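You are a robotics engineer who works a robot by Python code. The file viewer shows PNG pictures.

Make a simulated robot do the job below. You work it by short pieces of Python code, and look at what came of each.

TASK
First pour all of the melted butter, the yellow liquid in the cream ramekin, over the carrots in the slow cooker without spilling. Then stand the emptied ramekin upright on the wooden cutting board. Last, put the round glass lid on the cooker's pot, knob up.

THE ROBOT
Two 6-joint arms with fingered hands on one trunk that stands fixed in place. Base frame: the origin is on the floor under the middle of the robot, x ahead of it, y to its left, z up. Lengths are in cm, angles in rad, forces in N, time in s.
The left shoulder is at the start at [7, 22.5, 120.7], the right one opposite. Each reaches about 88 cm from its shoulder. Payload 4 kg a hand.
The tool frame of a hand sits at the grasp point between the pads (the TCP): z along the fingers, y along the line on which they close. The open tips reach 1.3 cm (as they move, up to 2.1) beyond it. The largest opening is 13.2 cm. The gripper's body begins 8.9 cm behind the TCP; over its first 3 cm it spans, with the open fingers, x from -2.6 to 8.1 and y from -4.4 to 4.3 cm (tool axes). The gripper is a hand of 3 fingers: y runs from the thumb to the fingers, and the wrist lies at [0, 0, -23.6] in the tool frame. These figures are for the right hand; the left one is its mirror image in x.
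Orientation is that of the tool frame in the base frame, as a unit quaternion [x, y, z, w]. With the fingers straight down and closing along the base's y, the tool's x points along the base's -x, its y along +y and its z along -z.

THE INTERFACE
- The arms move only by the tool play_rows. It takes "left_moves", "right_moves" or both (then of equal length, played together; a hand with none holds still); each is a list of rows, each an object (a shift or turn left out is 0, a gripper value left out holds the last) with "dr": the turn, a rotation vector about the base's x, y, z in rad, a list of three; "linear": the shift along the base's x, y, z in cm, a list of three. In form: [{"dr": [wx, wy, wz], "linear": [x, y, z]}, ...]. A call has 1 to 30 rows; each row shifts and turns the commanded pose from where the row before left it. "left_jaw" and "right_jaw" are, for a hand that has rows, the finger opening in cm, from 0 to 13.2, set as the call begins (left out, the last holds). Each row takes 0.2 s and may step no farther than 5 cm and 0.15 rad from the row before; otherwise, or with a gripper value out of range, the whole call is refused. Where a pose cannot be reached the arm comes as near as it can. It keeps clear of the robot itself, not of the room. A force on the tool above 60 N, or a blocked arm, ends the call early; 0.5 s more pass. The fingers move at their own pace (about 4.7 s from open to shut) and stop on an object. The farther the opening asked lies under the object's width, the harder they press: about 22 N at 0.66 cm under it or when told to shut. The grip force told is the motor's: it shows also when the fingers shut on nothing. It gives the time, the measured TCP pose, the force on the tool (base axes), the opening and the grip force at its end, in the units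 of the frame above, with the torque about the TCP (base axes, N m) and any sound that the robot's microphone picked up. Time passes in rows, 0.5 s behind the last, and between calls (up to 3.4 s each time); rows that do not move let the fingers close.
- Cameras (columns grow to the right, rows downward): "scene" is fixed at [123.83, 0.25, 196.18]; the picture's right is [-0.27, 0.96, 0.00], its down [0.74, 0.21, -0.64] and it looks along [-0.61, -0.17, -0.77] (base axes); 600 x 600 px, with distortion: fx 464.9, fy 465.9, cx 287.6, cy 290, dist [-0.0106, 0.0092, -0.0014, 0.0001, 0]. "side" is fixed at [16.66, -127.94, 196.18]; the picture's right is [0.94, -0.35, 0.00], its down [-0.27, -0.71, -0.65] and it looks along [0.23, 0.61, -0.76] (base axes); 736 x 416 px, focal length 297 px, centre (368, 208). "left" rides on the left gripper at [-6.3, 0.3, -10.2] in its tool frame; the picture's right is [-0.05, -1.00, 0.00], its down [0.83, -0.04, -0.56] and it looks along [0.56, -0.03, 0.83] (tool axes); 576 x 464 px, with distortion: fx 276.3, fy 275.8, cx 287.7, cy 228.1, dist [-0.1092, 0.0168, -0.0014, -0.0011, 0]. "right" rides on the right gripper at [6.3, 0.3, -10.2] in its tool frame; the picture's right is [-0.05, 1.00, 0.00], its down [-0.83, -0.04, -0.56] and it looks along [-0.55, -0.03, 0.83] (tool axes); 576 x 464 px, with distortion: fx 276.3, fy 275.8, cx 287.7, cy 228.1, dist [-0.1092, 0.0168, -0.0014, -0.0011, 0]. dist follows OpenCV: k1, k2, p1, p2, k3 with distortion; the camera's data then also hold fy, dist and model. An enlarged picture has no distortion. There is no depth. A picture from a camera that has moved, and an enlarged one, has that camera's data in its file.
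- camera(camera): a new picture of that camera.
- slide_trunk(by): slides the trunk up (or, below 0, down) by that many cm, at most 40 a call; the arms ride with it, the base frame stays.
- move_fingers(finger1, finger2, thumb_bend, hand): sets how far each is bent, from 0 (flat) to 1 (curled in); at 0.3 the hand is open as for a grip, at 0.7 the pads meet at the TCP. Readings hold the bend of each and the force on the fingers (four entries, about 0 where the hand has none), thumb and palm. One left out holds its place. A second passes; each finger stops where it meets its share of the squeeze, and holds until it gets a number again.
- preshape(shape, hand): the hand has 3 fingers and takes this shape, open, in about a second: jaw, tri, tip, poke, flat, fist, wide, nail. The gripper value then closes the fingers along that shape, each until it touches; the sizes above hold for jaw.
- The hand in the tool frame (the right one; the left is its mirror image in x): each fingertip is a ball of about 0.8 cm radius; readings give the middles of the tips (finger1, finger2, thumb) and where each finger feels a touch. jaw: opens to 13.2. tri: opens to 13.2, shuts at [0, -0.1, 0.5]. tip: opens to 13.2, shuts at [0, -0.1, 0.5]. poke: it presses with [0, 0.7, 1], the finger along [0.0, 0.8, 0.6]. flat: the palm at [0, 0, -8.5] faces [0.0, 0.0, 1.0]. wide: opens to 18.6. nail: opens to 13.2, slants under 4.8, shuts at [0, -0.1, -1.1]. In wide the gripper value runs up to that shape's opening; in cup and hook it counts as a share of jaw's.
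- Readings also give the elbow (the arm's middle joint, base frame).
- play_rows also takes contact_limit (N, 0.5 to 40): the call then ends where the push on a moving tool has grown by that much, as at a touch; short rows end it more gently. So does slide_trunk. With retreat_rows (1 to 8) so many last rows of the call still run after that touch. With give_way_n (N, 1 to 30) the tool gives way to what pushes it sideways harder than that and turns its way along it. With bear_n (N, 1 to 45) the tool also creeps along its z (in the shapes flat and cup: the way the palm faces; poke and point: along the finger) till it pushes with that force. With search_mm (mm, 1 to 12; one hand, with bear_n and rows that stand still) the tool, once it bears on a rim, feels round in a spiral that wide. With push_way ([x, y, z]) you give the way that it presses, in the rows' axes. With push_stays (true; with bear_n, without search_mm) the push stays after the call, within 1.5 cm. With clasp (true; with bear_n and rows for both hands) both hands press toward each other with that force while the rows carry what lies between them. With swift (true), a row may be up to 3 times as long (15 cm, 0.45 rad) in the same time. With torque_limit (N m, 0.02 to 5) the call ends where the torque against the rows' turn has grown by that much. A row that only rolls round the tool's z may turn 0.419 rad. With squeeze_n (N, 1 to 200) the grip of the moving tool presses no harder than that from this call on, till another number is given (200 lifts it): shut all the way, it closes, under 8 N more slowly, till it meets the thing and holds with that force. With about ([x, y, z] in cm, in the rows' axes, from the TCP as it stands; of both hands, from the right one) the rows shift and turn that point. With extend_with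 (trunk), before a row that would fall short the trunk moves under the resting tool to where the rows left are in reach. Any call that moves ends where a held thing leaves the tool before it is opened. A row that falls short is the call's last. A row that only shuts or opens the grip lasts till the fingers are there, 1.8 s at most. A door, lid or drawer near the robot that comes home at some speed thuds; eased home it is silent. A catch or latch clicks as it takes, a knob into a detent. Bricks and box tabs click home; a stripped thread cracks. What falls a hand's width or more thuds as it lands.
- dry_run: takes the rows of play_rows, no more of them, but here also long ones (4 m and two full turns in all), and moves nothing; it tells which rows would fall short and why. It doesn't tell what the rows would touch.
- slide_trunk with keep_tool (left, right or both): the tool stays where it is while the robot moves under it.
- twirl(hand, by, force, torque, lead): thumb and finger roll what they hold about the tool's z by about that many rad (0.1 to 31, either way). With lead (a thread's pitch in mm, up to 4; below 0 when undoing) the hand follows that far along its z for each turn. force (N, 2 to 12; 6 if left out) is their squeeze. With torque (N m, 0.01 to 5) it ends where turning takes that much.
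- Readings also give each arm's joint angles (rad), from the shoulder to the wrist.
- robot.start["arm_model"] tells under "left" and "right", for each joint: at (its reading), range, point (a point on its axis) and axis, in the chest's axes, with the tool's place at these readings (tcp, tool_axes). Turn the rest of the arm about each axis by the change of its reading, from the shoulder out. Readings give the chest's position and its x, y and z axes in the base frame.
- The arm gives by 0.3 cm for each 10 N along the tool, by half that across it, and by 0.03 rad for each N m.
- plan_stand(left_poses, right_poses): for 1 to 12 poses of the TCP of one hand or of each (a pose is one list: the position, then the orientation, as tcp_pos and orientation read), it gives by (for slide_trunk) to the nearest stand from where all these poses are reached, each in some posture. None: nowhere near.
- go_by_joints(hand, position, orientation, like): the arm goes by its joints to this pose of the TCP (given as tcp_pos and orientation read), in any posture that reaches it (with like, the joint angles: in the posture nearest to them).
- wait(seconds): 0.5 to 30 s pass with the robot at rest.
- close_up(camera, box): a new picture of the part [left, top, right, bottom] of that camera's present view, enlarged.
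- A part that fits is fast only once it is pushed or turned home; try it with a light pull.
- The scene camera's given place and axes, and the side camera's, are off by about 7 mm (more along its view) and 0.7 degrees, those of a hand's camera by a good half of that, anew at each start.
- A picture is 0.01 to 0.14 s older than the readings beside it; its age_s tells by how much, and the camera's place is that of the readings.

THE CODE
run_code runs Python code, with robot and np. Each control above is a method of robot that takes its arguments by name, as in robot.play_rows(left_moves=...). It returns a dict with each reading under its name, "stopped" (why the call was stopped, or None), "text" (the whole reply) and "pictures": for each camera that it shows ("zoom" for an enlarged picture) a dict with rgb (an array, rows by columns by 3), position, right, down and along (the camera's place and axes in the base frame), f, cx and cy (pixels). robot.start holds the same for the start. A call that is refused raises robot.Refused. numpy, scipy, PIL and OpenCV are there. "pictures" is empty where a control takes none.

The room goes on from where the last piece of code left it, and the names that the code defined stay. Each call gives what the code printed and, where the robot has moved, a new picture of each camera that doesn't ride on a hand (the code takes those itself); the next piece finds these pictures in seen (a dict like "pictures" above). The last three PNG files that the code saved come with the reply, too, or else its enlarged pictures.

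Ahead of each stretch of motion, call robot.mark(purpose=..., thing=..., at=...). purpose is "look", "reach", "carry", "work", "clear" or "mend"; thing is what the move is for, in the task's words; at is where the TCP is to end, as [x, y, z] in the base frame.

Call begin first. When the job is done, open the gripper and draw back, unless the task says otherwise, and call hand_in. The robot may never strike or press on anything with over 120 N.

Request:
begin()

```text
The code runs in /workdir/runs/start0.
t: 0.0
left_tcp_pos: [55.05, 22.44, 138.02]
left_orientation: [0.0, 1.0, 0.001, -0.001]
left_contact_force: [0.1, 0.2, 0.2]
left_wrist_torque: [0.0, -0.01, 0.04]
left_finger_gap: 13.19
left_grip_force: 0.0
left_shape: jaw
left_bend: [0.3, 0.3, 0.3]
left_finger forces: [0.0, 0.1, 0.0, 0.0, 0.0, 0.0]
left_fingertips: [[-1.16, 7.42, 0.49], [1.18, 7.38, 0.54], [0.01, -7.57, 0.34]]
left_joint angles: [2.704, 0.0, 0.0, 0.77, 0.0, -1.918, 1.571]
left_elbow: [23.49, 22.26, 148.58]
right_tcp_pos: [54.75, -22.55, 124.05]
right_orientation: [0.0, 1.0, 0.0, 0.0]
right_contact_force: [-1.1, 0.1, -0.9]
right_wrist_torque: [-0.02, -0.01, -0.01]
right_finger_gap: 13.21
right_grip_force: 0.0
right_shape: jaw
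right_bend: [0.3, 0.3, 0.3]
right_finger forces: [0.0, 0.0, 0.0, 0.1, 0.0, 0.0]
right_fingertips: [[1.21, 7.39, 0.52], [-1.21, 7.34, 0.44], [-0.06, -7.6, 0.38]]
right_joint angles: [2.819, 0.0, 0.0, 1.391, 0.0, -1.408, -1.571]
right_elbow: [19.8, -22.66, 150.19]
trunk travel left (down, up): [-74.0, 10.0]
chest position: [2.24, 0.04, 120.69]
chest axes: [[0.9998, 0.0, -0.0192], [0.0, 1.0, 0.0], [0.0192, 0.0, 0.9998]]
at 0 s; pictures: scene, side
```

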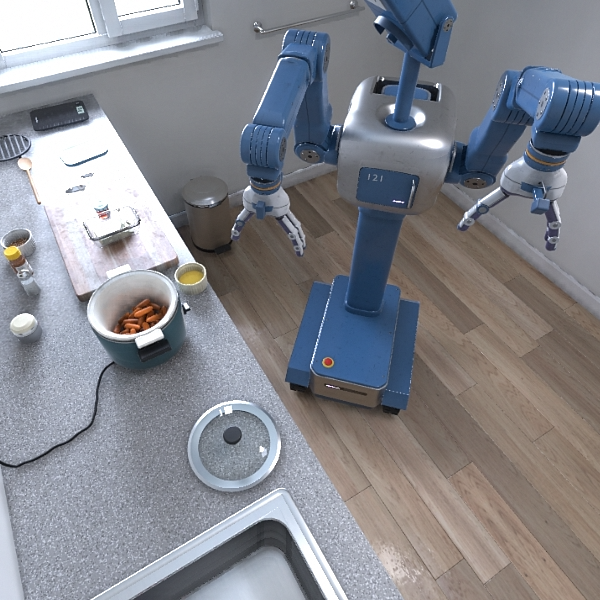

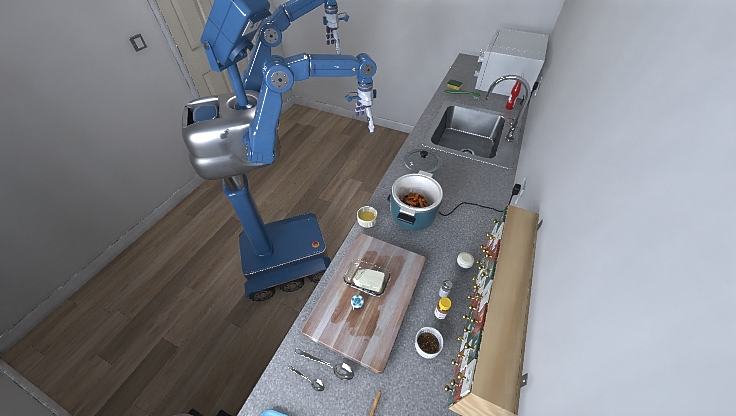

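```python
from PIL import Image
import json
print(robot.start.keys())
print(robot.start['arm_model'])
for k,v in robot.start['pictures'].items():
    print(k,{a:b for a,b in v.items() if a!='rgb'})
def zoom(cam,box,name):
    r=robot.close_up(camera=cam,box=box)
    p=r['pictures']['zoom']
    Image.fromarray(p['rgb']).save(name)
    print(name,p['rgb'].shape,{a:b for a,b in p.items() if a!='rgb'})
    return p
z1=zoom('scene',[70,240,220,390],'z1.png')
z2=zoom('side',[345,140,455,250],'z2.png')
z3=zoom('scene',[175,385,295,505],'z3.png')
```

```text
dict_keys(['stopped', 'text', 't', 'left_tcp_pos', 'left_orientation', 'left_contact_force', 'left_wrist_torque', 'left_finger_gap', 'left_grip_force', 'left_shape', 'left_bend', 'left_finger forces', 'left_fingertips', 'left_joint angles', 'left_elbow', 'right_tcp_pos', 'right_orientation', 'right_contact_force', 'right_wrist_torque', 'right_finger_gap', 'right_grip_force', 'right_shape', 'right_bend', 'right_finger forces', 'right_fingertips', 'right_joint angles', 'right_elbow', 'trunk travel left (down, up)', 'chest position', 'chest axes', 'pictures', 'arm_model'])
{'left': {'at': [2.70421, 0.0, 0.0, 0.77021, 0.0, -1.91742, 1.5708], 'range': [[-1.15192, 2.96706], [-0.40143, 2.56563], [0.0, 0.0], [0.03491, 2.51327], [-2.86234, 2.86234], [-2.00713, 2.00713], [-3.00197, 3.00197]], 'point': [[4.69, 15.5, 0.13], [4.69, 22.5, 0.13], [8.62, 22.5, 8.98], [20.53, 22.5, 28.39], [28.83, 22.5, 34.97], [48.86, 22.5, 43.02], [49.06, 22.5, 37.52]], 'axis': [[0.0, -1.0, 0.0], [-0.9138, 0.0, 0.4062], [0.0, 0.0, 0.0], [0.0, 1.0, 0.0], [-0.9278, 0.0, -0.3731], [0.0, -1.0, 0.0], [-0.0358, 0.0, 0.9994]], 'slides': [False, False, False, False, False, False, False], 'tcp': [49.71, 22.5, 19.4], 'tool_axes': [[-0.9994, 0.0, -0.0358], [0.0, 1.0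, 0.0], [0.0358, 0.0, -0.9994]]}, 'right': {'at': [2.81783, 0.0, 0.0, 1.3912, 0.0, -1.409, -1.5708], 'range': [[-1.15192, 2.96706], [-0.40143, 2.56563], [0.0, 0.0], [0.03491, 2.51327], [-2.86234, 2.86234], [-2.00713, 2.00713], [-3.00197, 3.00197]], 'point': [[4.69, -15.5, 0.13], [4.69, -22.5, 0.13], [7.59, -22.5, 9.37], [17.22, -22.5, 30.01], [27.67, -22.5, 31.72], [49.09, -22.5, 29.03], [49.29, -22.5, 23.53]], 'axis': [[0.0, -1.0, 0.0], [0.954, 0.0, -0.2998], [0.0, 0.0, 0.0], [0.0, 1.0, 0.0001], [0.9922, 0.0, -0.1246], [0.0, -1.0, 0.0], [0.0368, 0.0, -0.9993]], 'slides': [False, False, False, False, False, False, False], 'tcp': [49.96, -22.5, 5.41], 'tool_axes': [[-0.9993, 0.0, -0.0368], [0.0, 1.0, 0.0], [0.0368, 0.0, -0.9993]]}}
scene {'position': array([123.83,   0.25, 196.18]), 'right': array([-0.2686,  0.9633,  0.    ]), 'down': array([ 0.742 ,  0.2069, -0.6377]), 'along': array([-0.6143, -0.1713, -0.7703]), 'f': 464.9, 'cx': 287.6, 'cy': 290.0, 'fy': 465.9, 'dist': array([-0.0106,  0.0092, -0.0014,  0.0001,  0.    ]), 'model': 'radial', 'age_s': 0.096}
right {'position': array([ 48.47, -22.23, 134.35]), 'right': array([ 5.250e-02,  9.986e-01, -8.000e-04]), 'down': array([ 0.8309, -0.0432,  0.5546]), 'along': array([ 0.5539, -0.0298, -0.8321]), 'f': 276.3, 'cx': 287.7, 'cy': 228.1, 'fy': 275.8, 'dist': array([-0.1092,  0.0168, -0.0014, -0.0011,  0.    ]), 'model': 'radial', 'age_s': 0.031}
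left {'position': array([ 61.39,  22.78, 148.24]), 'right': array([ 5.190e-02, -9.986e-01,  7.000e-04]), 'down': array([-0.8291, -0.0426,  0.5575]), 'along': array([-0.5567, -0.0295, -0.8302]), 'f': 276.3, 'cx': 287.7, 'cy': 228.1, 'fy': 275.8, 'dist': array([-0.1092,  0.0168, -0.0014, -0.0011,  0.    ]), 'model': 'radial', 'age_s': 0.03}
side {'position': array([  16.66, -127.94,  196.18]), 'right': array([ 0.9363, -0.3511,  0.    ]), 'down': array([-0.2673, -0.7128, -0.6484]), 'along': array([ 0.2277,  0.6071, -0.7613]), 'f': 296.8, 'cx': 368.0, 'cy': 208.0, 'age_s': 0.095}
z1.png (600, 600, 3) {'position': array([123.83,   0.25, 196.18]), 'right': array([-0.2686,  0.9633,  0.    ]), 'down': array([ 0.742 ,  0.2069, -0.6377]), 'along': array([-0.6143, -0.1713, -0.7703]), 'f': 1852.2, 'cx': 869.3, 'cy': 199.5, 'age_s': 0.096}
z2.png (416, 736, 3) {'position': array([  16.66, -127.94,  196.18]), 'right': array([ 0.9363, -0.3511,  0.    ]), 'down': array([-0.2673, -0.7128, -0.6484]), 'along': array([ 0.2277,  0.6071, -0.7613]), 'f': 1122.4, 'cx': 247.0, 'cy': 257.2, 'age_s': 0.095}
z3.png (600, 600, 3) {'position': array([123.83,   0.25, 196.18]), 'right': array([-0.2686,  0.9633,  0.    ]), 'down': array([ 0.742 ,  0.2069, -0.6377]), 'along': array([-0.6143, -0.1713, -0.7703]), 'f': 2312.6, 'cx': 562.7, 'cy': -472.3, 'age_s': 0.096}
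at 0 s; pictures: z1.png, z2.png, z3.png
```

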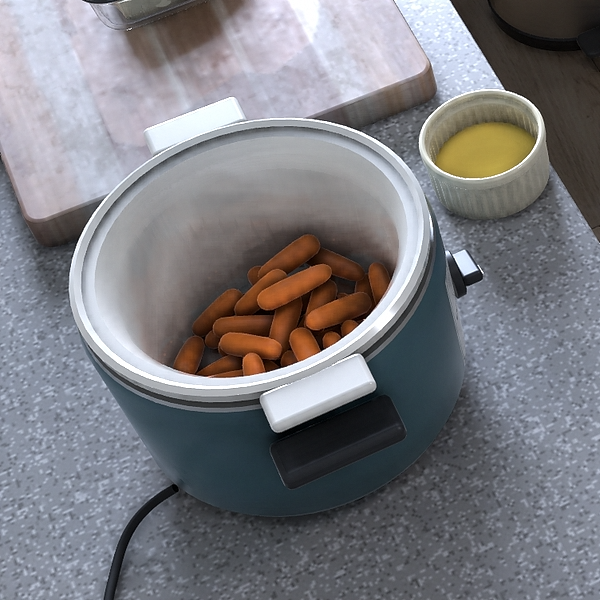

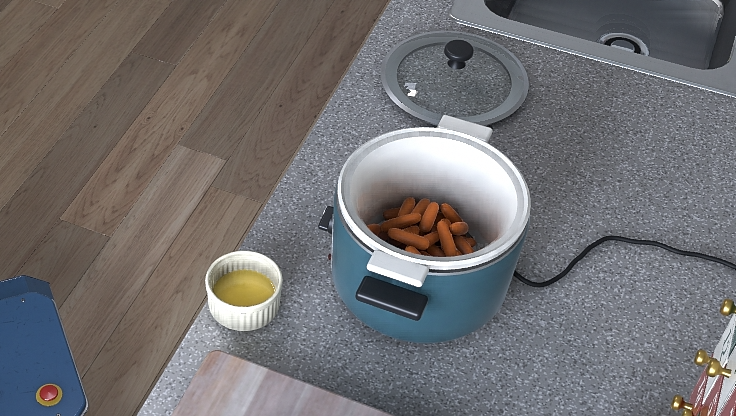

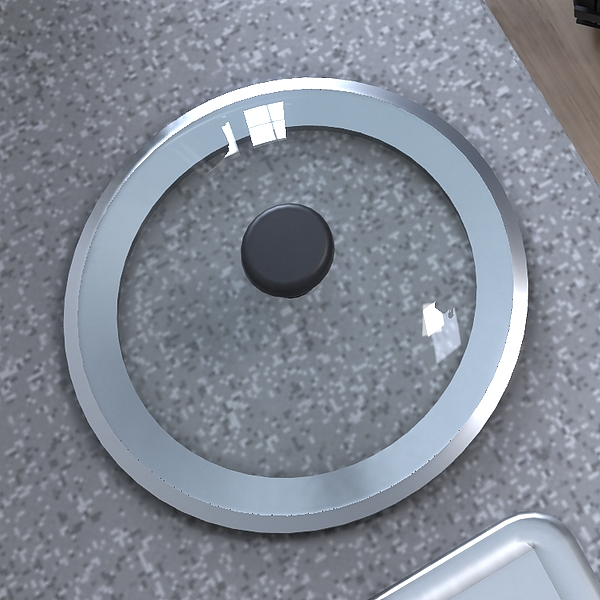

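```python
def cam(c,name=None):
    r=robot.camera(camera=c); p=r['pictures'][c]
    if name: Image.fromarray(p['rgb']).save(name)
    return p
pr=cam('right','r.png'); pl=cam('left','l.png')
z4=zoom('side',[290,200,460,380],'z4.png')
```

```text
z4.png (416, 736, 3) {'position': array([  16.66, -127.94,  196.18]), 'right': array([ 0.9363, -0.3511,  0.    ]), 'down': array([-0.2673, -0.7128, -0.6484]), 'along': array([ 0.2277,  0.6071, -0.7613]), 'f': 685.9, 'cx': 351.8, 'cy': 18.5, 'age_s': 0.095}
at 0 s; pictures: r.png, l.png, z4.png
```

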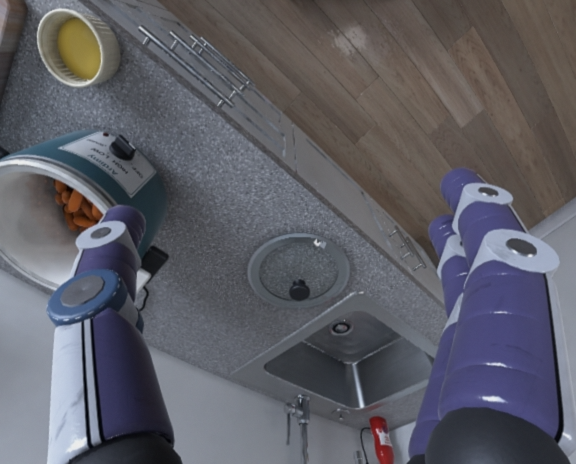

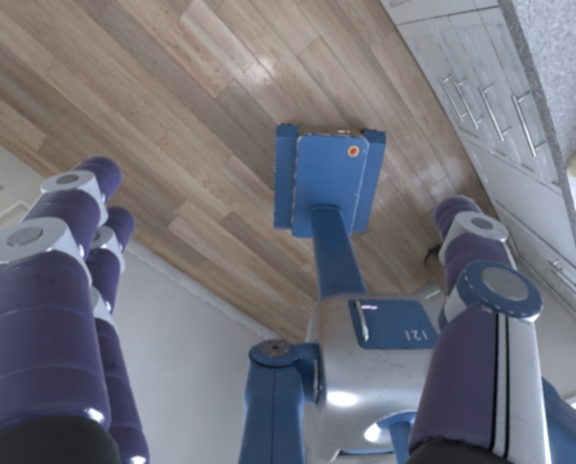

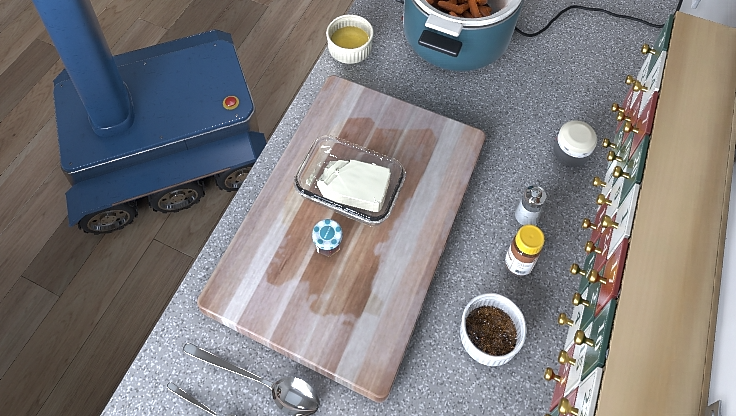

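```python
ra=zoom('scene',[165,252,217,304],'a.png')
rb=zoom('side',[340,198,396,234],'b.png')
rc=zoom('right',[20,0,140,100],'c.png')
```

```text
a.png (600, 600, 3) {'position': array([123.83,   0.25, 196.18]), 'right': array([-0.2686,  0.9633,  0.    ]), 'down': array([ 0.742 ,  0.2069, -0.6377]), 'along': array([-0.6143, -0.1713, -0.7703]), 'f': 5356.4, 'cx': 1413.8, 'cy': 437.3, 'age_s': 0.096}
b.png (416, 736, 3) {'position': array([  16.66, -127.94,  196.18]), 'right': array([ 0.9363, -0.3511,  0.    ]), 'down': array([-0.2673, -0.7128, -0.6484]), 'along': array([ 0.2277,  0.6071, -0.7613]), 'f': 3429.4, 'cx': 368.0, 'cy': 115.6, 'age_s': 0.095}
c.png (461, 576, 3) {'position': array([ 48.47, -22.23, 134.35]), 'right': array([ 5.250e-02,  9.986e-01, -8.000e-04]), 'down': array([ 0.8309, -0.0432,  0.5546]), 'along': array([ 0.5539, -0.0298, -0.8321]), 'f': 947.7, 'cx': 1097.4, 'cy': 924.6, 'age_s': 0.031}
at 0 s; pictures: a.png, b.png, c.png
```

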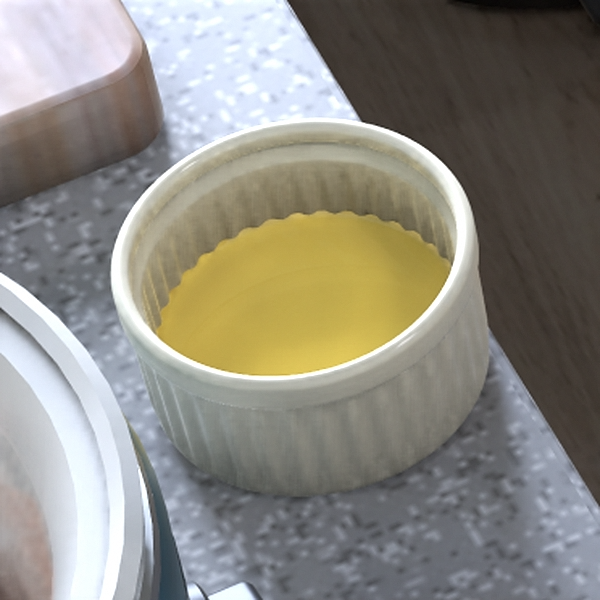

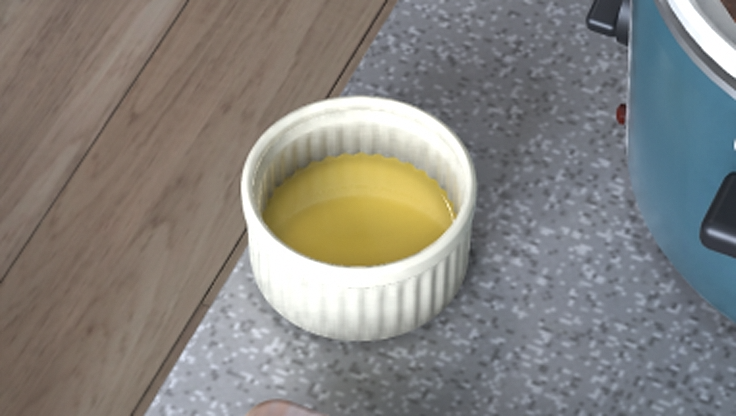

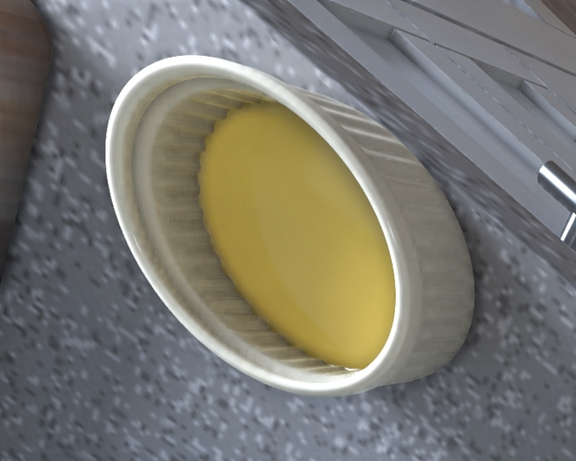

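```python
import cv2
from scipy.optimize import least_squares
from scipy.spatial.transform import Rotation as Rot
def ray(p,u,v):
    if 'dist' in p:
        K=np.array([[p['f'],0,p['cx']],[0,p.get('fy',p['f']),p['cy']],[0,0,1]])
        x,y=cv2.undistortPoints(np.array([[[u,v]]],float),K,np.array(p['dist']))[0,0]
    else: x,y=(u-p['cx'])/p['f'],(v-p['cy'])/p['f']
    d=p['right']*x+p['down']*y+p['along']; return np.array(p['position']),d/np.linalg.norm(d)
def proj(p,P):
    P=np.atleast_2d(P)-p['position']
    c=np.stack([P@p['right'],P@p['down'],P@p['along']],1)
    if 'dist' in p:
        K=np.array([[p['f'],0,p['cx']],[0,p.get('fy',p['f']),p['cy']],[0,0,1]])
        return cv2.projectPoints(c,np.zeros(3),np.zeros(3),K,np.array(p['dist']))[0][:,0]
    return np.stack([p['cx']+p['f']*c[:,0]/c[:,2],p['cy']+p['f']*c[:,1]/c[:,2]],1)
def onz(p,u,v,z):
    o,d=ray(p,u,v); return o+d*(z-o[2])/d[2]
def tri(*obs):
    A=np.zeros((3,3));b=np.zeros(3);rs=[]
    for p,u,v in obs:
        o,d=ray(p,u,v);M=np.eye(3)-np.outer(d,d);A+=M;b+=M@o;rs.append((o,M))
    X=np.linalg.solve(A,b); return X.round(2),[round(np.linalg.norm(M@(X-o)),2) for o,M in rs]
def fitc(obs,x0):
    def res(x):
        return [np.linalg.norm(onz(p,u,v,x[2])[:2]-x[:2])-x[3] for p,pts in obs for u,v in pts]
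    s=least_squares(res,x0); return s.x.round(2),np.round(s.fun,2)
def fitz(p,pts,z):
    P=np.array([onz(p,u,v,z)[:2] for u,v in pts])
    s=least_squares(lambda x:np.linalg.norm(P-x[:2],axis=1)-x[2],[*P.mean(0),4]); return s.x.round(2),np.abs(s.fun).max().round(2)
np.set_printoptions(suppress=True,precision=3,linewidth=160)
# crest of rim
ca=[(120,275),(145,205),(220,143),(310,125),(400,143),(455,195),(468,245),(440,310),(370,362),(280,382),(190,368),(135,322)]
cb=[(248,190),(275,130),(355,102),(430,122),(470,185),(440,248),(360,272),(285,250)]
cc=[(113,150),(130,92),(190,63),(270,85),(345,150),(395,240),(402,310),(375,372),(325,387),(240,360),(165,285),(122,205)]
print(fitc([(ra,ca),(rb,cb),(rc,cc)],[45,-50,95,4]))
print(fitc([(ra,ca),(rb,cb)],[45,-50,95,4]))
for z in (92,94,95,96,97,98):
    print(z,fitz(ra,ca,z),fitz(rb,cb,z),fitz(rc,cc,z))
# pot outer rim
pa=[(70,285),(95,210),(150,160),(270,119),(350,130),(410,175),(432,240),(410,305),(250,398),(170,395),(100,352)]
pb=[(337,188),(360,145),(420,127),(490,146),(529,200),(510,240),(450,266),(355,230)]
print(fitc([(z1,pa),(z2,pb)],[65,-50,105,11]))
print('knob',tri((z3,287,246),(z2,459,49),(pr,300,293)))
la=[(64,310),(100,195),(190,107),(310,77),(430,113),(510,205),(528,295),(490,420),(400,502),(285,533),(160,492),(85,400)]
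lb=[(382,72),(400,42),(450,30),(505,46),(529,85),(510,117),(410,115)]
print(fitc([(z3,la),(z2,lb)],[75,-20,92,11]))
```

```text
(array([ 45.29, -50.52,  95.23,   4.32]), array([ 0.37,  0.49,  0.63,  0.42,  0.15, -0.2 , -0.32, -0.47, -0.48, -0.36, -0.04,  0.2 , -0.14, -0.13, -0.19, -0.15, -0.05,  0.04, -0.1 , -0.14, -0.44,
       -0.3 , -0.09,  0.19,  0.4 ,  0.54,  0.5 ,  0.48,  0.24, -0.09, -0.48, -0.49]))
(array([ 45.26, -50.84,  95.53,   4.28]), array([ 0.07,  0.02,  0.13,  0.05,  0.02, -0.02,  0.05,  0.06,  0.07,  0.03,  0.1 ,  0.07, -0.02,  0.01, -0.1 , -0.13, -0.12, -0.04, -0.14, -0.1 ]))
92 (array([ 42.52, -52.64,   4.48]), np.float64(0.08)) (array([ 46.23, -48.11,   4.34]), np.float64(0.08)) (array([ 45.2 , -52.32,   4.72]), np.float64(0.11))
94 (array([ 44.09, -51.63,   4.4 ]), np.float64(0.08)) (array([ 45.67, -49.64,   4.26]), np.float64(0.07)) (array([ 45.36, -50.9 ,   4.49]), np.float64(0.1))
95 (array([ 44.87, -51.12,   4.35]), np.float64(0.08)) (array([ 45.38, -50.41,   4.22]), np.float64(0.07)) (array([ 45.44, -50.19,   4.38]), np.float64(0.1))
96 (array([ 45.65, -50.61,   4.31]), np.float64(0.07)) (array([ 45.1 , -51.17,   4.18]), np.float64(0.07)) (array([ 45.51, -49.48,   4.27]), np.float64(0.1))
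97 (array([ 46.43, -50.11,   4.27]), np.float64(0.07)) (array([ 44.81, -51.94,   4.14]), np.float64(0.07)) (array([ 45.59, -48.76,   4.16]), np.float64(0.09))
98 (array([ 47.21, -49.6 ,   4.22]), np.float64(0.07)) (array([ 44.53, -52.7 ,   4.09]), np.float64(0.07)) (array([ 45.67, -48.05,   4.05]), np.float64(0.09))
(array([ 66.2 , -54.96, 106.45,  10.73]), array([ 0.34,  0.47,  0.31,  0.11, -0.15, -0.36, -0.02,  0.25,  0.38,  0.35,  0.09,  0.07,  0.15, -0.1 , -0.44, -0.48, -0.74, -0.21, -0.05]))
knob (array([ 87.9 , -22.44,  96.68]), [np.float64(0.22), np.float64(0.79), np.float64(0.86)])
(array([ 87.57, -22.75,  91.  ,  10.66]), array([-0.03,  0.06,  0.23,  0.13,  0.02,  0.1 ,  0.15,  0.22,  0.13,  0.04, -0.25, -0.3 , -0.48, -0.23, -0.06,  0.15, -0.03,  0.17, -0.02]))
at 0 s; pictures: none, as the robot has not moved
```

```python
ba=zoom('scene',[25,140,195,310],'a.png')
bb=zoom('side',[335,225,435,305],'b.png')
kb=zoom('side',[398,144,446,178],'c.png')
```

```text
a.png (600, 600, 3) {'position': array([123.83,   0.25, 196.18]), 'right': array([-0.269,  0.963,  0.   ]), 'down': array([ 0.742,  0.207, -0.638]), 'along': array([-0.614, -0.171, -0.77 ]), 'f': 1634.3, 'cx': 925.6, 'cy': 527.4, 'age_s': 0.096}
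b.png (416, 736, 3) {'position': array([  16.66, -127.94,  196.18]), 'right': array([ 0.936, -0.351,  0.   ]), 'down': array([-0.267, -0.713, -0.648]), 'along': array([ 0.228,  0.607, -0.761]), 'f': 1543.2, 'cx': 279.6, 'cy': -88.4, 'age_s': 0.095}
c.png (416, 736, 3) {'position': array([  16.66, -127.94,  196.18]), 'right': array([ 0.936, -0.351,  0.   ]), 'down': array([-0.267, -0.713, -0.648]), 'along': array([ 0.228,  0.607, -0.761]), 'f': 3631.2, 'cx': -292.7, 'cy': 783.1, 'age_s': 0.095}
at 0 s; pictures: a.png, b.png, c.png
```

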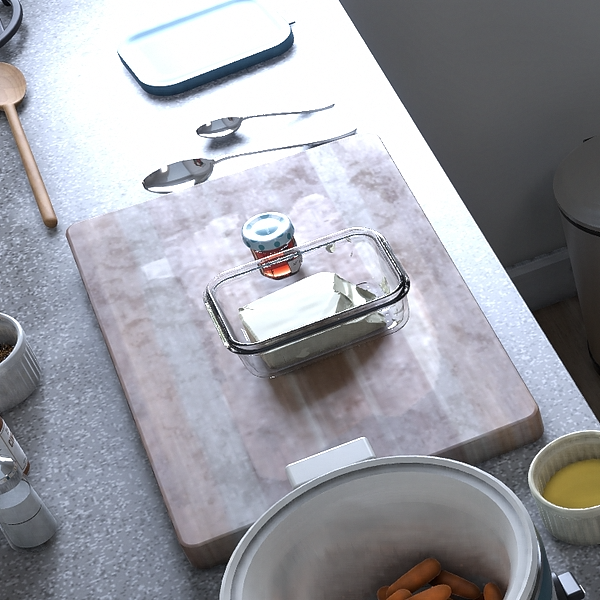

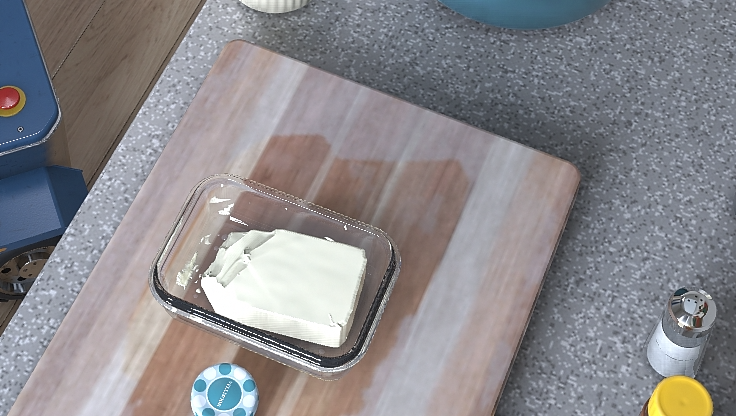

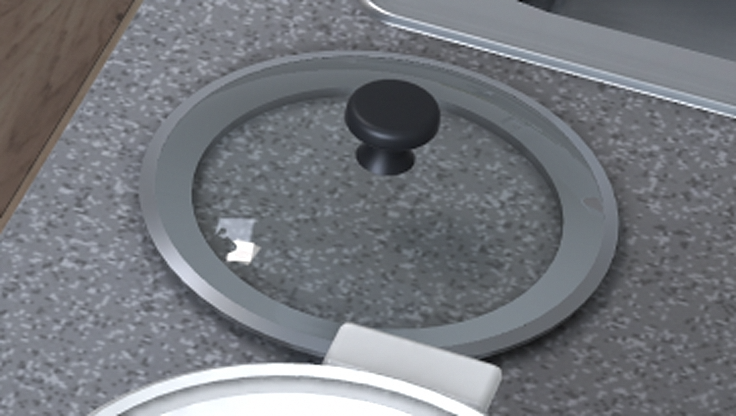

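```python
kc=zoom('right',[240,222,360,318],'d.png')
fa=zoom('scene',[220,180,320,280],'e.png')
fb=zoom('side',[330,85,410,140],'f.png')
for nm,p in (('e',fa),('f',fb)):
    R=Rot.from_quat(robot.start['right_orientation']).as_matrix()
    print(nm,proj(p,np.array(robot.start['right_tcp_pos'])+np.array(robot.start['right_fingertips'])@R.T))
```

```text
d.png (461, 576, 3) {'position': array([ 48.47, -22.23, 134.35]), 'right': array([ 0.052,  0.999, -0.001]), 'down': array([ 0.831, -0.043,  0.555]), 'along': array([ 0.554, -0.03 , -0.832]), 'f': 1296.6, 'cx': 228.1, 'cy': 28.7, 'age_s': 0.031}
e.png (600, 600, 3) {'position': array([123.83,   0.25, 196.18]), 'right': array([-0.269,  0.963,  0.   ]), 'down': array([ 0.742,  0.207, -0.638]), 'along': array([-0.614, -0.171, -0.77 ]), 'f': 2788.3, 'cx': 405.5, 'cy': 658.9, 'age_s': 0.096}
f.png (416, 736, 3) {'position': array([  16.66, -127.94,  196.18]), 'right': array([ 0.936, -0.351,  0.   ]), 'down': array([-0.267, -0.713, -0.648]), 'along': array([ 0.228,  0.607, -0.761]), 'f': 2244.7, 'cx': 352.9, 'cy': 930.3, 'age_s': 0.095}
e [[516.051 411.945]
 [498.329 456.392]
 [115.905 355.36 ]]
f [[266.86  197.638]
 [305.802 188.956]
 [378.137 331.382]]
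at 0 s; pictures: d.png, e.png, f.png
```

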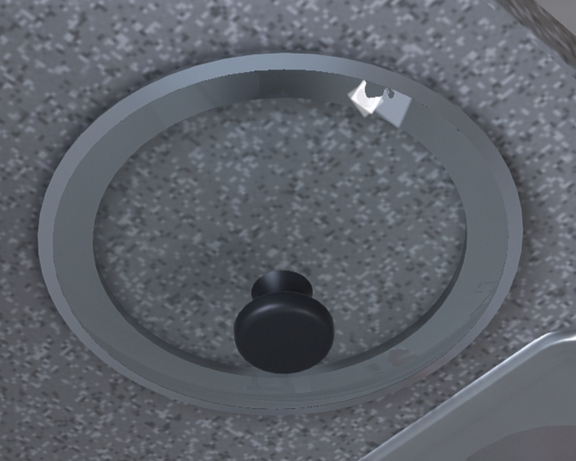

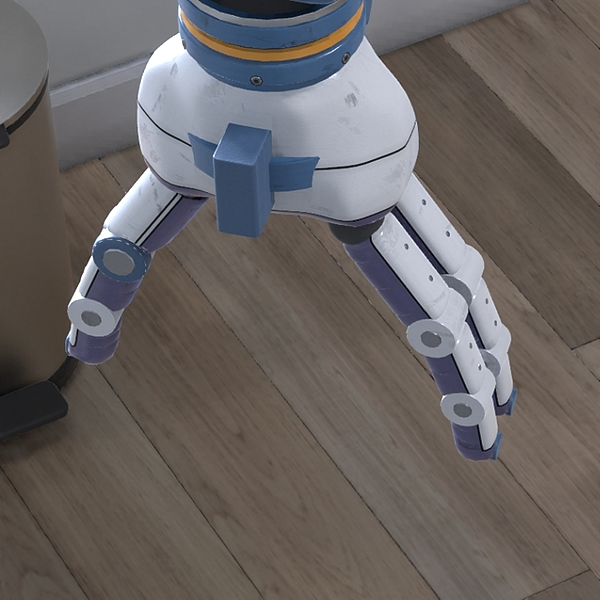

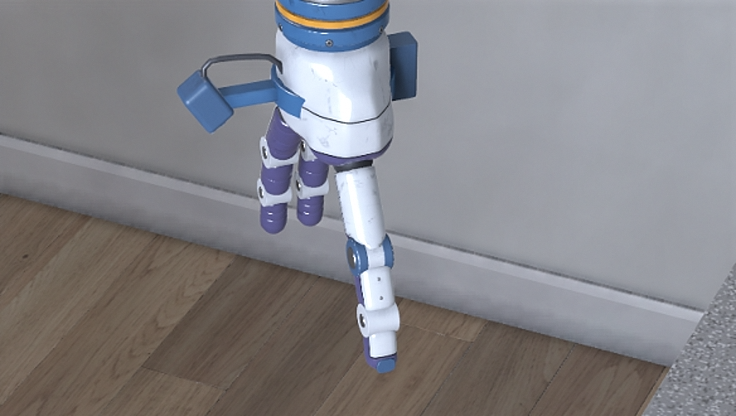

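```python
fl=zoom('scene',[450,160,570,280],'d.png')
pa_=zoom('scene',[80,255,190,365],'e.png')
pb_=zoom('side',[376,166,458,218],'f.png')
R=Rot.from_quat(robot.start['left_orientation']).as_matrix()
LT=np.array(robot.start['left_tcp_pos'])+np.array(robot.start['left_fingertips'])@R.T
print(proj(fl,LT))
```

```text
d.png (600, 600, 3) {'position': array([123.83,   0.25, 196.18]), 'right': array([-0.269,  0.963,  0.   ]), 'down': array([ 0.742,  0.207, -0.638]), 'along': array([-0.614, -0.171, -0.77 ]), 'f': 2314.2, 'cx': -809.1, 'cy': 647.0, 'age_s': 0.096}
e.png (600, 600, 3) {'position': array([123.83,   0.25, 196.18]), 'right': array([-0.269,  0.963,  0.   ]), 'down': array([ 0.742,  0.207, -0.638]), 'along': array([-0.614, -0.171, -0.77 ]), 'f': 2523.5, 'cx': 1129.7, 'cy': 190.7, 'age_s': 0.096}
f.png (416, 736, 3) {'position': array([  16.66, -127.94,  196.18]), 'right': array([ 0.936, -0.351,  0.   ]), 'down': array([-0.267, -0.713, -0.648]), 'along': array([ 0.228,  0.607, -0.761]), 'f': 2374.2, 'cx': -24.0, 'cy': 336.0, 'age_s': 0.095}
[[514.386 458.341]
 [507.26  413.929]
 [ 79.21  355.021]]
at 0 s; pictures: d.png, e.png, f.png
```

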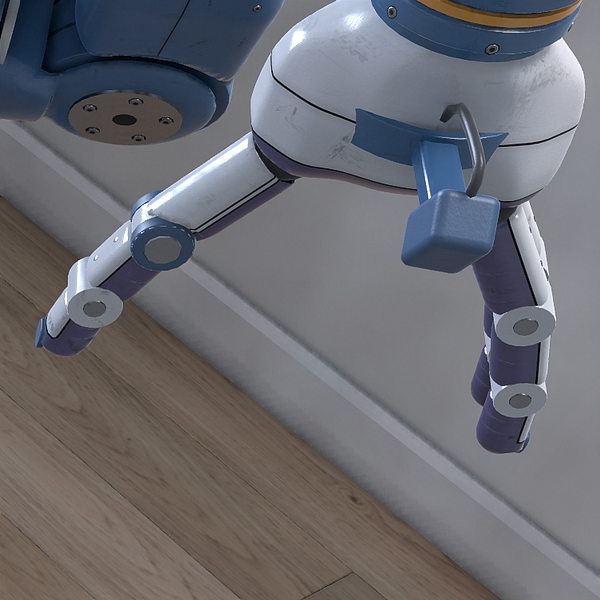

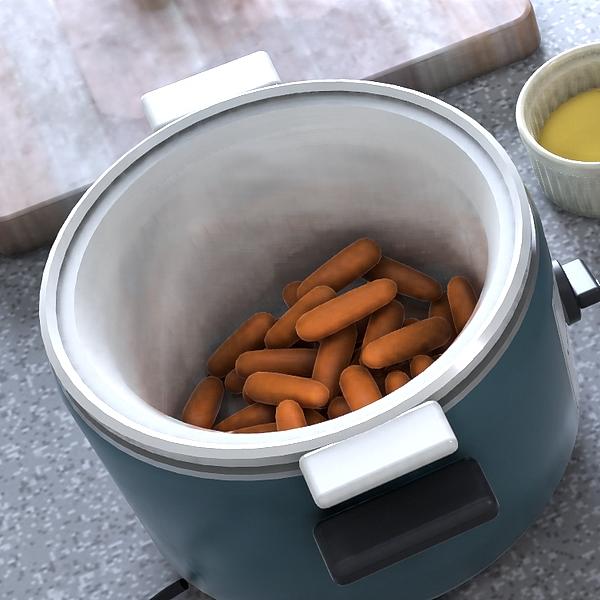

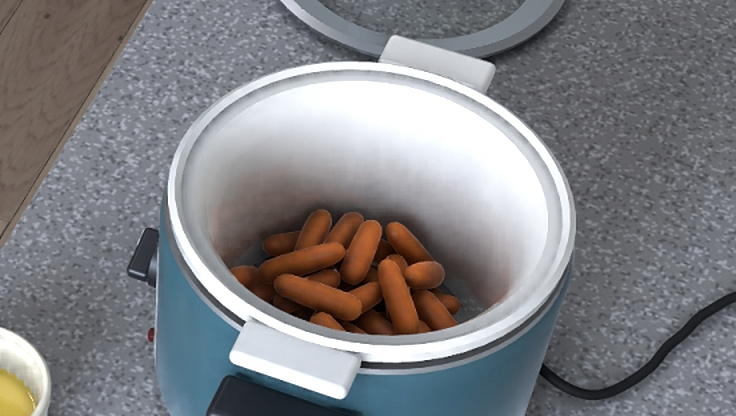

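```python
R0=Rot.from_quat(robot.start['right_orientation']).as_matrix()
RT=np.array(robot.start['right_tcp_pos'])+np.array(robot.start['right_fingertips'])@R0.T
def camof(p):
    if abs(p['position'][0]-123.83)<.01: return 0
    if abs(p['position'][1]+127.94)<.01: return 1
    return 2
def corr(p,C):
    c=C[camof(p)]; B=np.stack([p['right'],p['down'],p['along']],1)
    B2=B@Rot.from_rotvec(c[3:]).as_matrix(); q=dict(p)
    q['position']=p['position']+B@c[:3]; q['right'],q['down'],q['along']=B2.T; return q
known=[(fa,RT[0],(492,400)),(fa,RT[1],(474,443)),(fa,RT[2],(91,345)),(fb,RT[0],(273,220)),(fb,RT[1],(310,212)),(fb,RT[2],(381,355)),(fl,LT[0],(498,432)),(fl,LT[2],(62,336))]
pts={'knob':([(z3,287,246),(kb,393,108),(kc,284,337)],[88,-22,96]),
     'b1':([(ba,538,410),(bb,234,42)],[41,-58,93]),
     'b2':([(ba,185,546),(bb,578,169)],[62,-77,93]),
     'b3':([(ba,67,229),(z4,384,398)],[35,-107,93]),
     'b4':([(ba,378,134),(z4,199,303)],[14,-88,93]),
     'jar':([(ba,268,227),(bb,223,390)],[33,-86,98]),
     'h1':([(pa_,322,500),(pb_,494,66)],[77,-48,106]),
     'h2':([(pa_,454,441),(pb_,393,37)],[72,-44,106]),
     'h3':([(pa_,143,96),(pb_,345,388)],[60,-66,106]),
     'h4':([(pa_,264,52),(pb_,232,355)],[55,-62,106]),}
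circ={'ram':([(ra,ca),(rb,cb),(rc,cc)],[45,-50,95,4.3]),
 'pot':([(pa_,[(45,310),(62,240),(115,172),(200,115),(320,85),(420,98),(490,150),(523,225),(508,300),(450,375),(380,412),(300,437),(200,441),(110,412),(62,365)]),
         (pb_,[(175,190),(195,130),(250,87),(340,66),(440,82),(520,128),(568,210),(555,272),(490,325),(400,342),(230,295),(190,248)])],[66,-55,106,10.5]),
 'lid':([(z3,la),(kb,[(140,190),(165,120),(240,70),(350,50),(470,68),(570,127),(619,220),(590,300),(520,345),(290,342),(190,280)]),
         (kc,[(38,235),(65,155),(150,83),(280,52),(400,76),(490,145),(523,230),(495,320),(400,390),(280,412),(160,388),(70,320)])],[87.5,-22.7,91,10.7])}
def unpack(x):
    C=x[:18].reshape(3,6);i=18;P={};Q={}
    for k in pts:P[k]=x[i:i+3];i+=3
    for k in circ:Q[k]=x[i:i+4];i+=4
    return C,P,Q
def perp(p,u,v,X):
    o,d=ray(p,u,v); e=(X-o)-d*((X-o)@d); return e
def res(x):
    C,P,Q=unpack(x);r=[]
    for j,s in enumerate((1,1,.55)):
        r+=list(C[j,:3]/(np.array([.45,.45,.8])*s))+list(C[j,3:]/(.008*s))
    for p,X,uv in known:r+=list(perp(corr(p,C),*uv,X)/.15)
    for k,(ob,_) in pts.items():
        for p,u,v in ob:r+=list(perp(corr(p,C),u,v,P[k])/.2)
    for k,(ob,_) in circ.items():
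        for p,l in ob:
            q=corr(p,C)
            r+=[(np.linalg.norm(onz(q,u,v,Q[k][2])[:2]-Q[k][:2])-Q[k][3])/.15 for u,v in l]
    return np.array(r)
def BA():
    global C,P,Q
    x0=np.concatenate([np.zeros(18)]+[v[1] for v in pts.values()]+[v[1] for v in circ.values()])
    s=least_squares(res,x0,x_scale='jac');C,P,Q=unpack(s.x)
    sd=unpack(np.sqrt(np.diag(np.linalg.inv(s.jac.T@s.jac))))
    print(C,np.abs(s.fun).max(),np.sqrt((s.fun**2).mean()))
    for k in P:print(k,P[k],sd[1][k])
    for k in Q:print(k,Q[k],sd[2][k])
BA()
```

```text
[[ 0.029  0.05   0.498 -0.004  0.007  0.009]
 [-0.066 -0.136 -0.775  0.007 -0.001 -0.   ]
 [ 0.105 -0.215  0.288  0.003 -0.    -0.003]] 1.9711801967310194 0.5393542854681977
knob [ 87.85  -21.882  97.144] [0.192 0.181 0.247]
b1 [ 38.924 -56.835  94.018] [0.231 0.244 0.285]
b2 [ 59.864 -77.772  94.189] [0.252 0.278 0.299]
b3 [  28.098 -109.554   93.841] [0.315 0.368 0.389]
b4 [  7.177 -88.203  93.472] [0.325 0.33  0.378]
jar [ 27.896 -86.834  98.81 ] [0.275 0.305 0.324]
h1 [ 77.572 -46.791 106.712] [0.212 0.225 0.25 ]
h2 [ 73.432 -42.706 106.716] [0.204 0.217 0.244]
h3 [ 59.393 -64.958 106.89 ] [0.226 0.247 0.254]
h4 [ 55.189 -60.913 106.663] [0.22 0.24 0.25]
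ram [ 45.446 -49.503  95.605   4.279] [0.149 0.16  0.165 0.03 ]
pot [ 66.343 -53.856 107.003  10.255] [0.143 0.156 0.14  0.04 ]
lid [ 87.919 -21.878  92.092  10.53 ] [0.142 0.137 0.184 0.037]
at 0 s; pictures: none, as the robot has not moved
```

```python
cr=lambda p:corr(p,C)
def fit_rz(obs,xy,x0):
    s=least_squares(lambda x:[np.linalg.norm(onz(cr(p),u,v,x[0])[:2]-xy)-x[1] for p,l in obs for u,v in l],x0); return s.x,np.abs(s.fun).max()
print('ram base',fit_rz([(ra,[(300,496),(200,470),(420,460),(475,405)]),(rb,[(360,341),(290,321),(430,320)]),(rc,[(473,290),(455,215),(450,358)])],Q['ram'][:2],[90,4]))
print('liq',fit_rz([(ra,[(165,305),(220,245),(320,211),(400,225),(445,255)]),(rb,[(280,185),(355,154),(430,178)]),(rc,[(200,190),(215,125),(250,305),(330,360)])],Q['ram'][:2],[93,4]))
print('outer',fit_rz([(ra,[(111,275),(480,245)]),(rb,[(241,190),(478,187)])],Q['ram'][:2],[95,4]))
print('knob top',fit_rz([(z3,[(241,250),(334,248),(288,203)]),(kb,[(345,113),(440,117),(392,79)]),(kc,[(234,330),(334,330),(284,373)])],Q['lid'][:2],[97,2]))
print('knob under',fit_rz([(z3,[(241,252),(334,250),(285,297)]),(kb,[(345,117),(440,121),(390,150)]),(kc,[(234,328),(334,328),(284,292)])],Q['lid'][:2],[97,2]))
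print('knob foot',fit_rz([(kb,[(356,156),(415,159),(385,175)]),(kc,[(251,292),(313,292),(282,270)])],Q['lid'][:2],[94,1]))
print('lid inner ring',fit_rz([(z3,[(118,310),(477,290),(290,478),(300,127)]),(kb,[(192,195),(563,220),(400,330)]),(kc,[(93,240),(467,235),(282,98)])],Q['lid'][:2],[91,8]))
print('board bottom',[onz(cr(ba),543,432,z) for z in (90,90.5,91)],[onz(cr(ba),195,567,z) for z in (90,90.5,91)])
for a,b in (((225,345),(393,240)),((407,283),(213,176)),((208,285),(335,375)),((370,230),(152,290))):
    print('dish',tri((cr(ba),*a),(cr(bb),*b)))
print('carrot',tri((cr(pa_),347,308),(cr(pb_),318,296)), tri((cr(pa_),407,341),(cr(pb_),301,262)))
print('cooker knob',tri((cr(z1),470,268),(cr(pb_),143,255)))
# top-down rectified view
def ortho(p,z,x0,x1,y0,y1,s=10):
    xs=np.arange(x1,x0,-1/s);ys=np.arange(y1,y0,-1/s)
    X,Y=np.meshgrid(xs,ys,indexing='ij');uv=proj(p,np.stack([X.ravel(),Y.ravel(),np.full(X.size,z)],1)).reshape(*X.shape,2).astype(np.float32)
    im=cv2.remap(p['rgb'],uv[...,0],uv[...,1],cv2.INTER_LINEAR)
    for x in range(int(np.ceil(x0/10)*10),x1,10):
        cv2.line(im,(0,int((x1-x)*s)),(im.shape[1],int((x1-x)*s)),(255,0,0),1);cv2.putText(im,str(x),(2,int((x1-x)*s)),0,.5,(255,255,0))
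    for y in range(int(np.ceil(y0/10)*10),y1,10):
        cv2.line(im,(int((y1-y)*s),0),(int((y1-y)*s),im.shape[0]),(255,0,0),1);cv2.putText(im,str(y),(int((y1-y)*s),12),0,.5,(255,255,0))
    return im
Image.fromarray(ortho(cr(z4),94,5,85,-115,-35)).save('a.png')
```

```text
ram base (array([91.266,  4.252]), np.float64(0.09889533936216921))
liq (array([92.822,  3.866]), np.float64(0.09170204977577656))
outer (array([95.288,  4.561]), np.float64(0.033846893492614605))
knob top (array([97.084,  2.064]), np.float64(0.16993170740688512))
knob under (array([96.524,  2.041]), np.float64(0.08427471856088498))
knob foot (array([94.512,  1.288]), np.float64(0.08317443212623599))
lid inner ring (array([91.725,  8.166]), np.float64(0.11361409365360231))
board bottom [array([ 37.773, -57.509,  90.   ]), array([ 38.178, -57.236,  90.5  ]), array([ 38.584, -56.964,  91.   ])] [array([ 59.102, -79.096,  90.   ]), array([ 59.407, -78.721,  90.5  ]), array([ 59.711, -78.346,  91.   ])]
dish (array([ 42.94, -81.47,  99.87]), [np.float64(0.57), np.float64(0.57)])
dish (array([ 32.24, -71.14,  99.24]), [np.float64(0.32), np.float64(0.32)])
dish (array([ 35.51, -88.39,  98.25]), [np.float64(0.25), np.float64(0.25)])
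dish (array([ 25.63, -78.04,  98.46]), [np.float64(0.06), np.float64(0.06)])
carrot (array([ 64.13, -53.89, 100.2 ]), [np.float64(0.01), np.float64(0.01)]) (array([ 64.72, -50.7 ,  99.47]), [np.float64(0.01), np.float64(0.01)])
cooker knob (array([ 57.73, -45.03,  96.95]), [np.float64(0.02), np.float64(0.02)])
at 0 s; pictures: a.png
```

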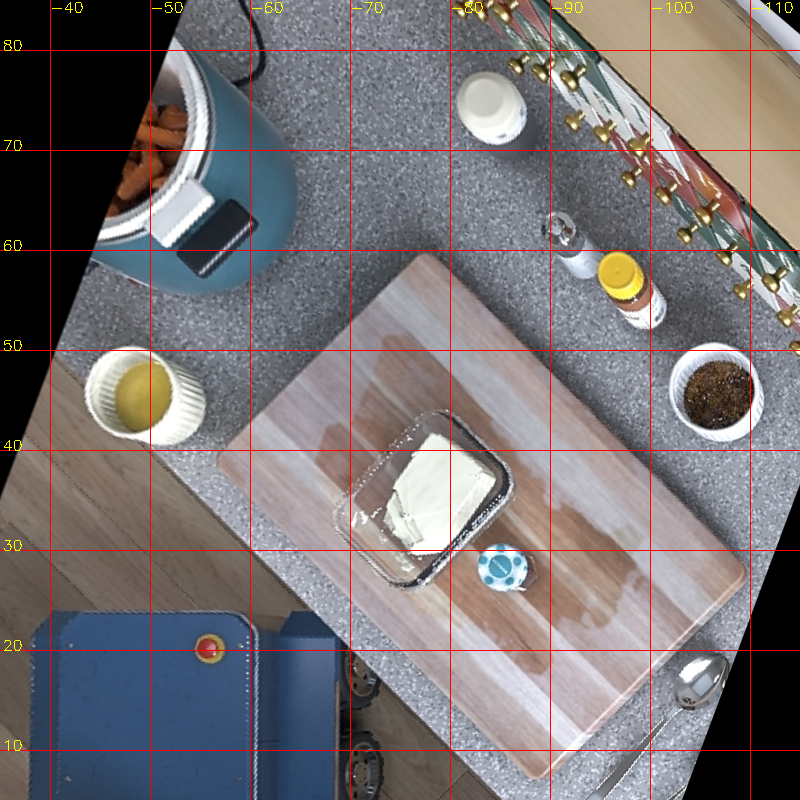

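```python
AM=robot.start['arm_model']['right']
q0=np.array(AM['at']);rng_=np.array(AM['range']);PT=np.array(AM['point']);AX=np.array(AM['axis'])
CH=np.array(robot.start['chest axes']).T; CP=np.array(robot.start['chest position'])
def fk(q,dz=0,full=False):
    R=np.eye(3);t=np.zeros(3);pp=[]
    for i in range(7):
        pp.append(R@PT[i]+t)
        if i==2: continue
        Ri=Rot.from_rotvec(AX[i]/np.linalg.norm(AX[i])*(q[i]-q0[i])).as_matrix()
        t=t+R@(PT[i]-Ri@PT[i]);R=R@Ri
    p=CH@(R@np.array(AM['tcp'])+t)+CP+[0,0,dz]; Rt=CH@R@np.array(AM['tool_axes']).T
    if full: return p,Rt,np.array(pp)@CH.T+CP+[0,0,dz]
    return p,Rt
print(fk(q0,full=True))
CH=CH.T; print(fk(q0,full=True))
```

```text
(array([ 52.294, -22.46 , 125.14 ]), array([[-1.   ,  0.   ,  0.018],
       [ 0.   ,  1.   ,  0.   ],
       [-0.018,  0.   , -1.   ]]), array([[  6.932, -15.46 , 120.73 ],
       [  6.932, -22.46 , 120.73 ],
       [ 10.008, -22.46 , 129.912],
       [ 20.033, -22.46 , 150.363],
       [ 30.513, -22.46 , 151.872],
       [ 51.878, -22.46 , 148.772],
       [ 51.972, -22.46 , 143.269]]))
(array([ 52.086, -22.46 , 127.058]), array([[-0.998,  0.   ,  0.056],
       [ 0.   ,  1.   ,  0.   ],
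       [-0.056,  0.   , -0.998]]), array([[  6.927, -15.46 , 120.91 ],
       [  6.927, -22.46 , 120.91 ],
       [  9.649, -22.46 , 130.204],
       [ 18.88 , -22.46 , 151.025],
       [ 29.295, -22.46 , 152.935],
       [ 50.763, -22.46 , 150.657],
       [ 51.068, -22.46 , 145.162]]))
at 0 s; pictures: none, as the robot has not moved
```

```python
CH=np.array(robot.start['chest axes']).T
za=zoom('side',[230,20,410,180],'a.png')
im=za['rgb'].copy()
p,Rt,pp=fk(q0,full=True)
E=Rot.from_rotvec([0,.0186,0]).as_matrix()
for X in list(pp)+[p]:
    u,v=proj(cr(za),X)[0];cv2.circle(im,(int(u),int(v)),3,(255,0,0),-1)
    u,v=proj(cr(za),E@X)[0];cv2.circle(im,(int(u),int(v)),3,(0,255,0),-1)
Image.fromarray(im).resize((1472,832)).save('a.png')
def ori(az,tilt):
    return (Rot.from_euler('z',az,degrees=True)*Rot.from_euler('y',-tilt,degrees=True)*Rot.from_quat([0,1,0,0]))
for t in (30,35,38,41,44,47,50):
    o=ori(0,t); tp=np.array([87.9,-21.9,96.6])-1.0*o.as_matrix()[:,2]
    print(t,robot.plan_stand(right_poses=[list(tp)+list(o.as_quat())])['text'])
```

```text
a.png (416, 736, 3) {'position': array([  16.66, -127.94,  196.18]), 'right': array([ 0.936, -0.351,  0.   ]), 'down': array([-0.267, -0.713, -0.648]), 'along': array([ 0.228,  0.607, -0.761]), 'f': 771.6, 'cx': 492.8, 'cy': 488.8, 'age_s': 0.095}
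30 by: None
35 by: None
38 by: None
41 by: None
44 by: None
47 by: None
50 by: None
at 0 s; pictures: scene, side, a.png
```

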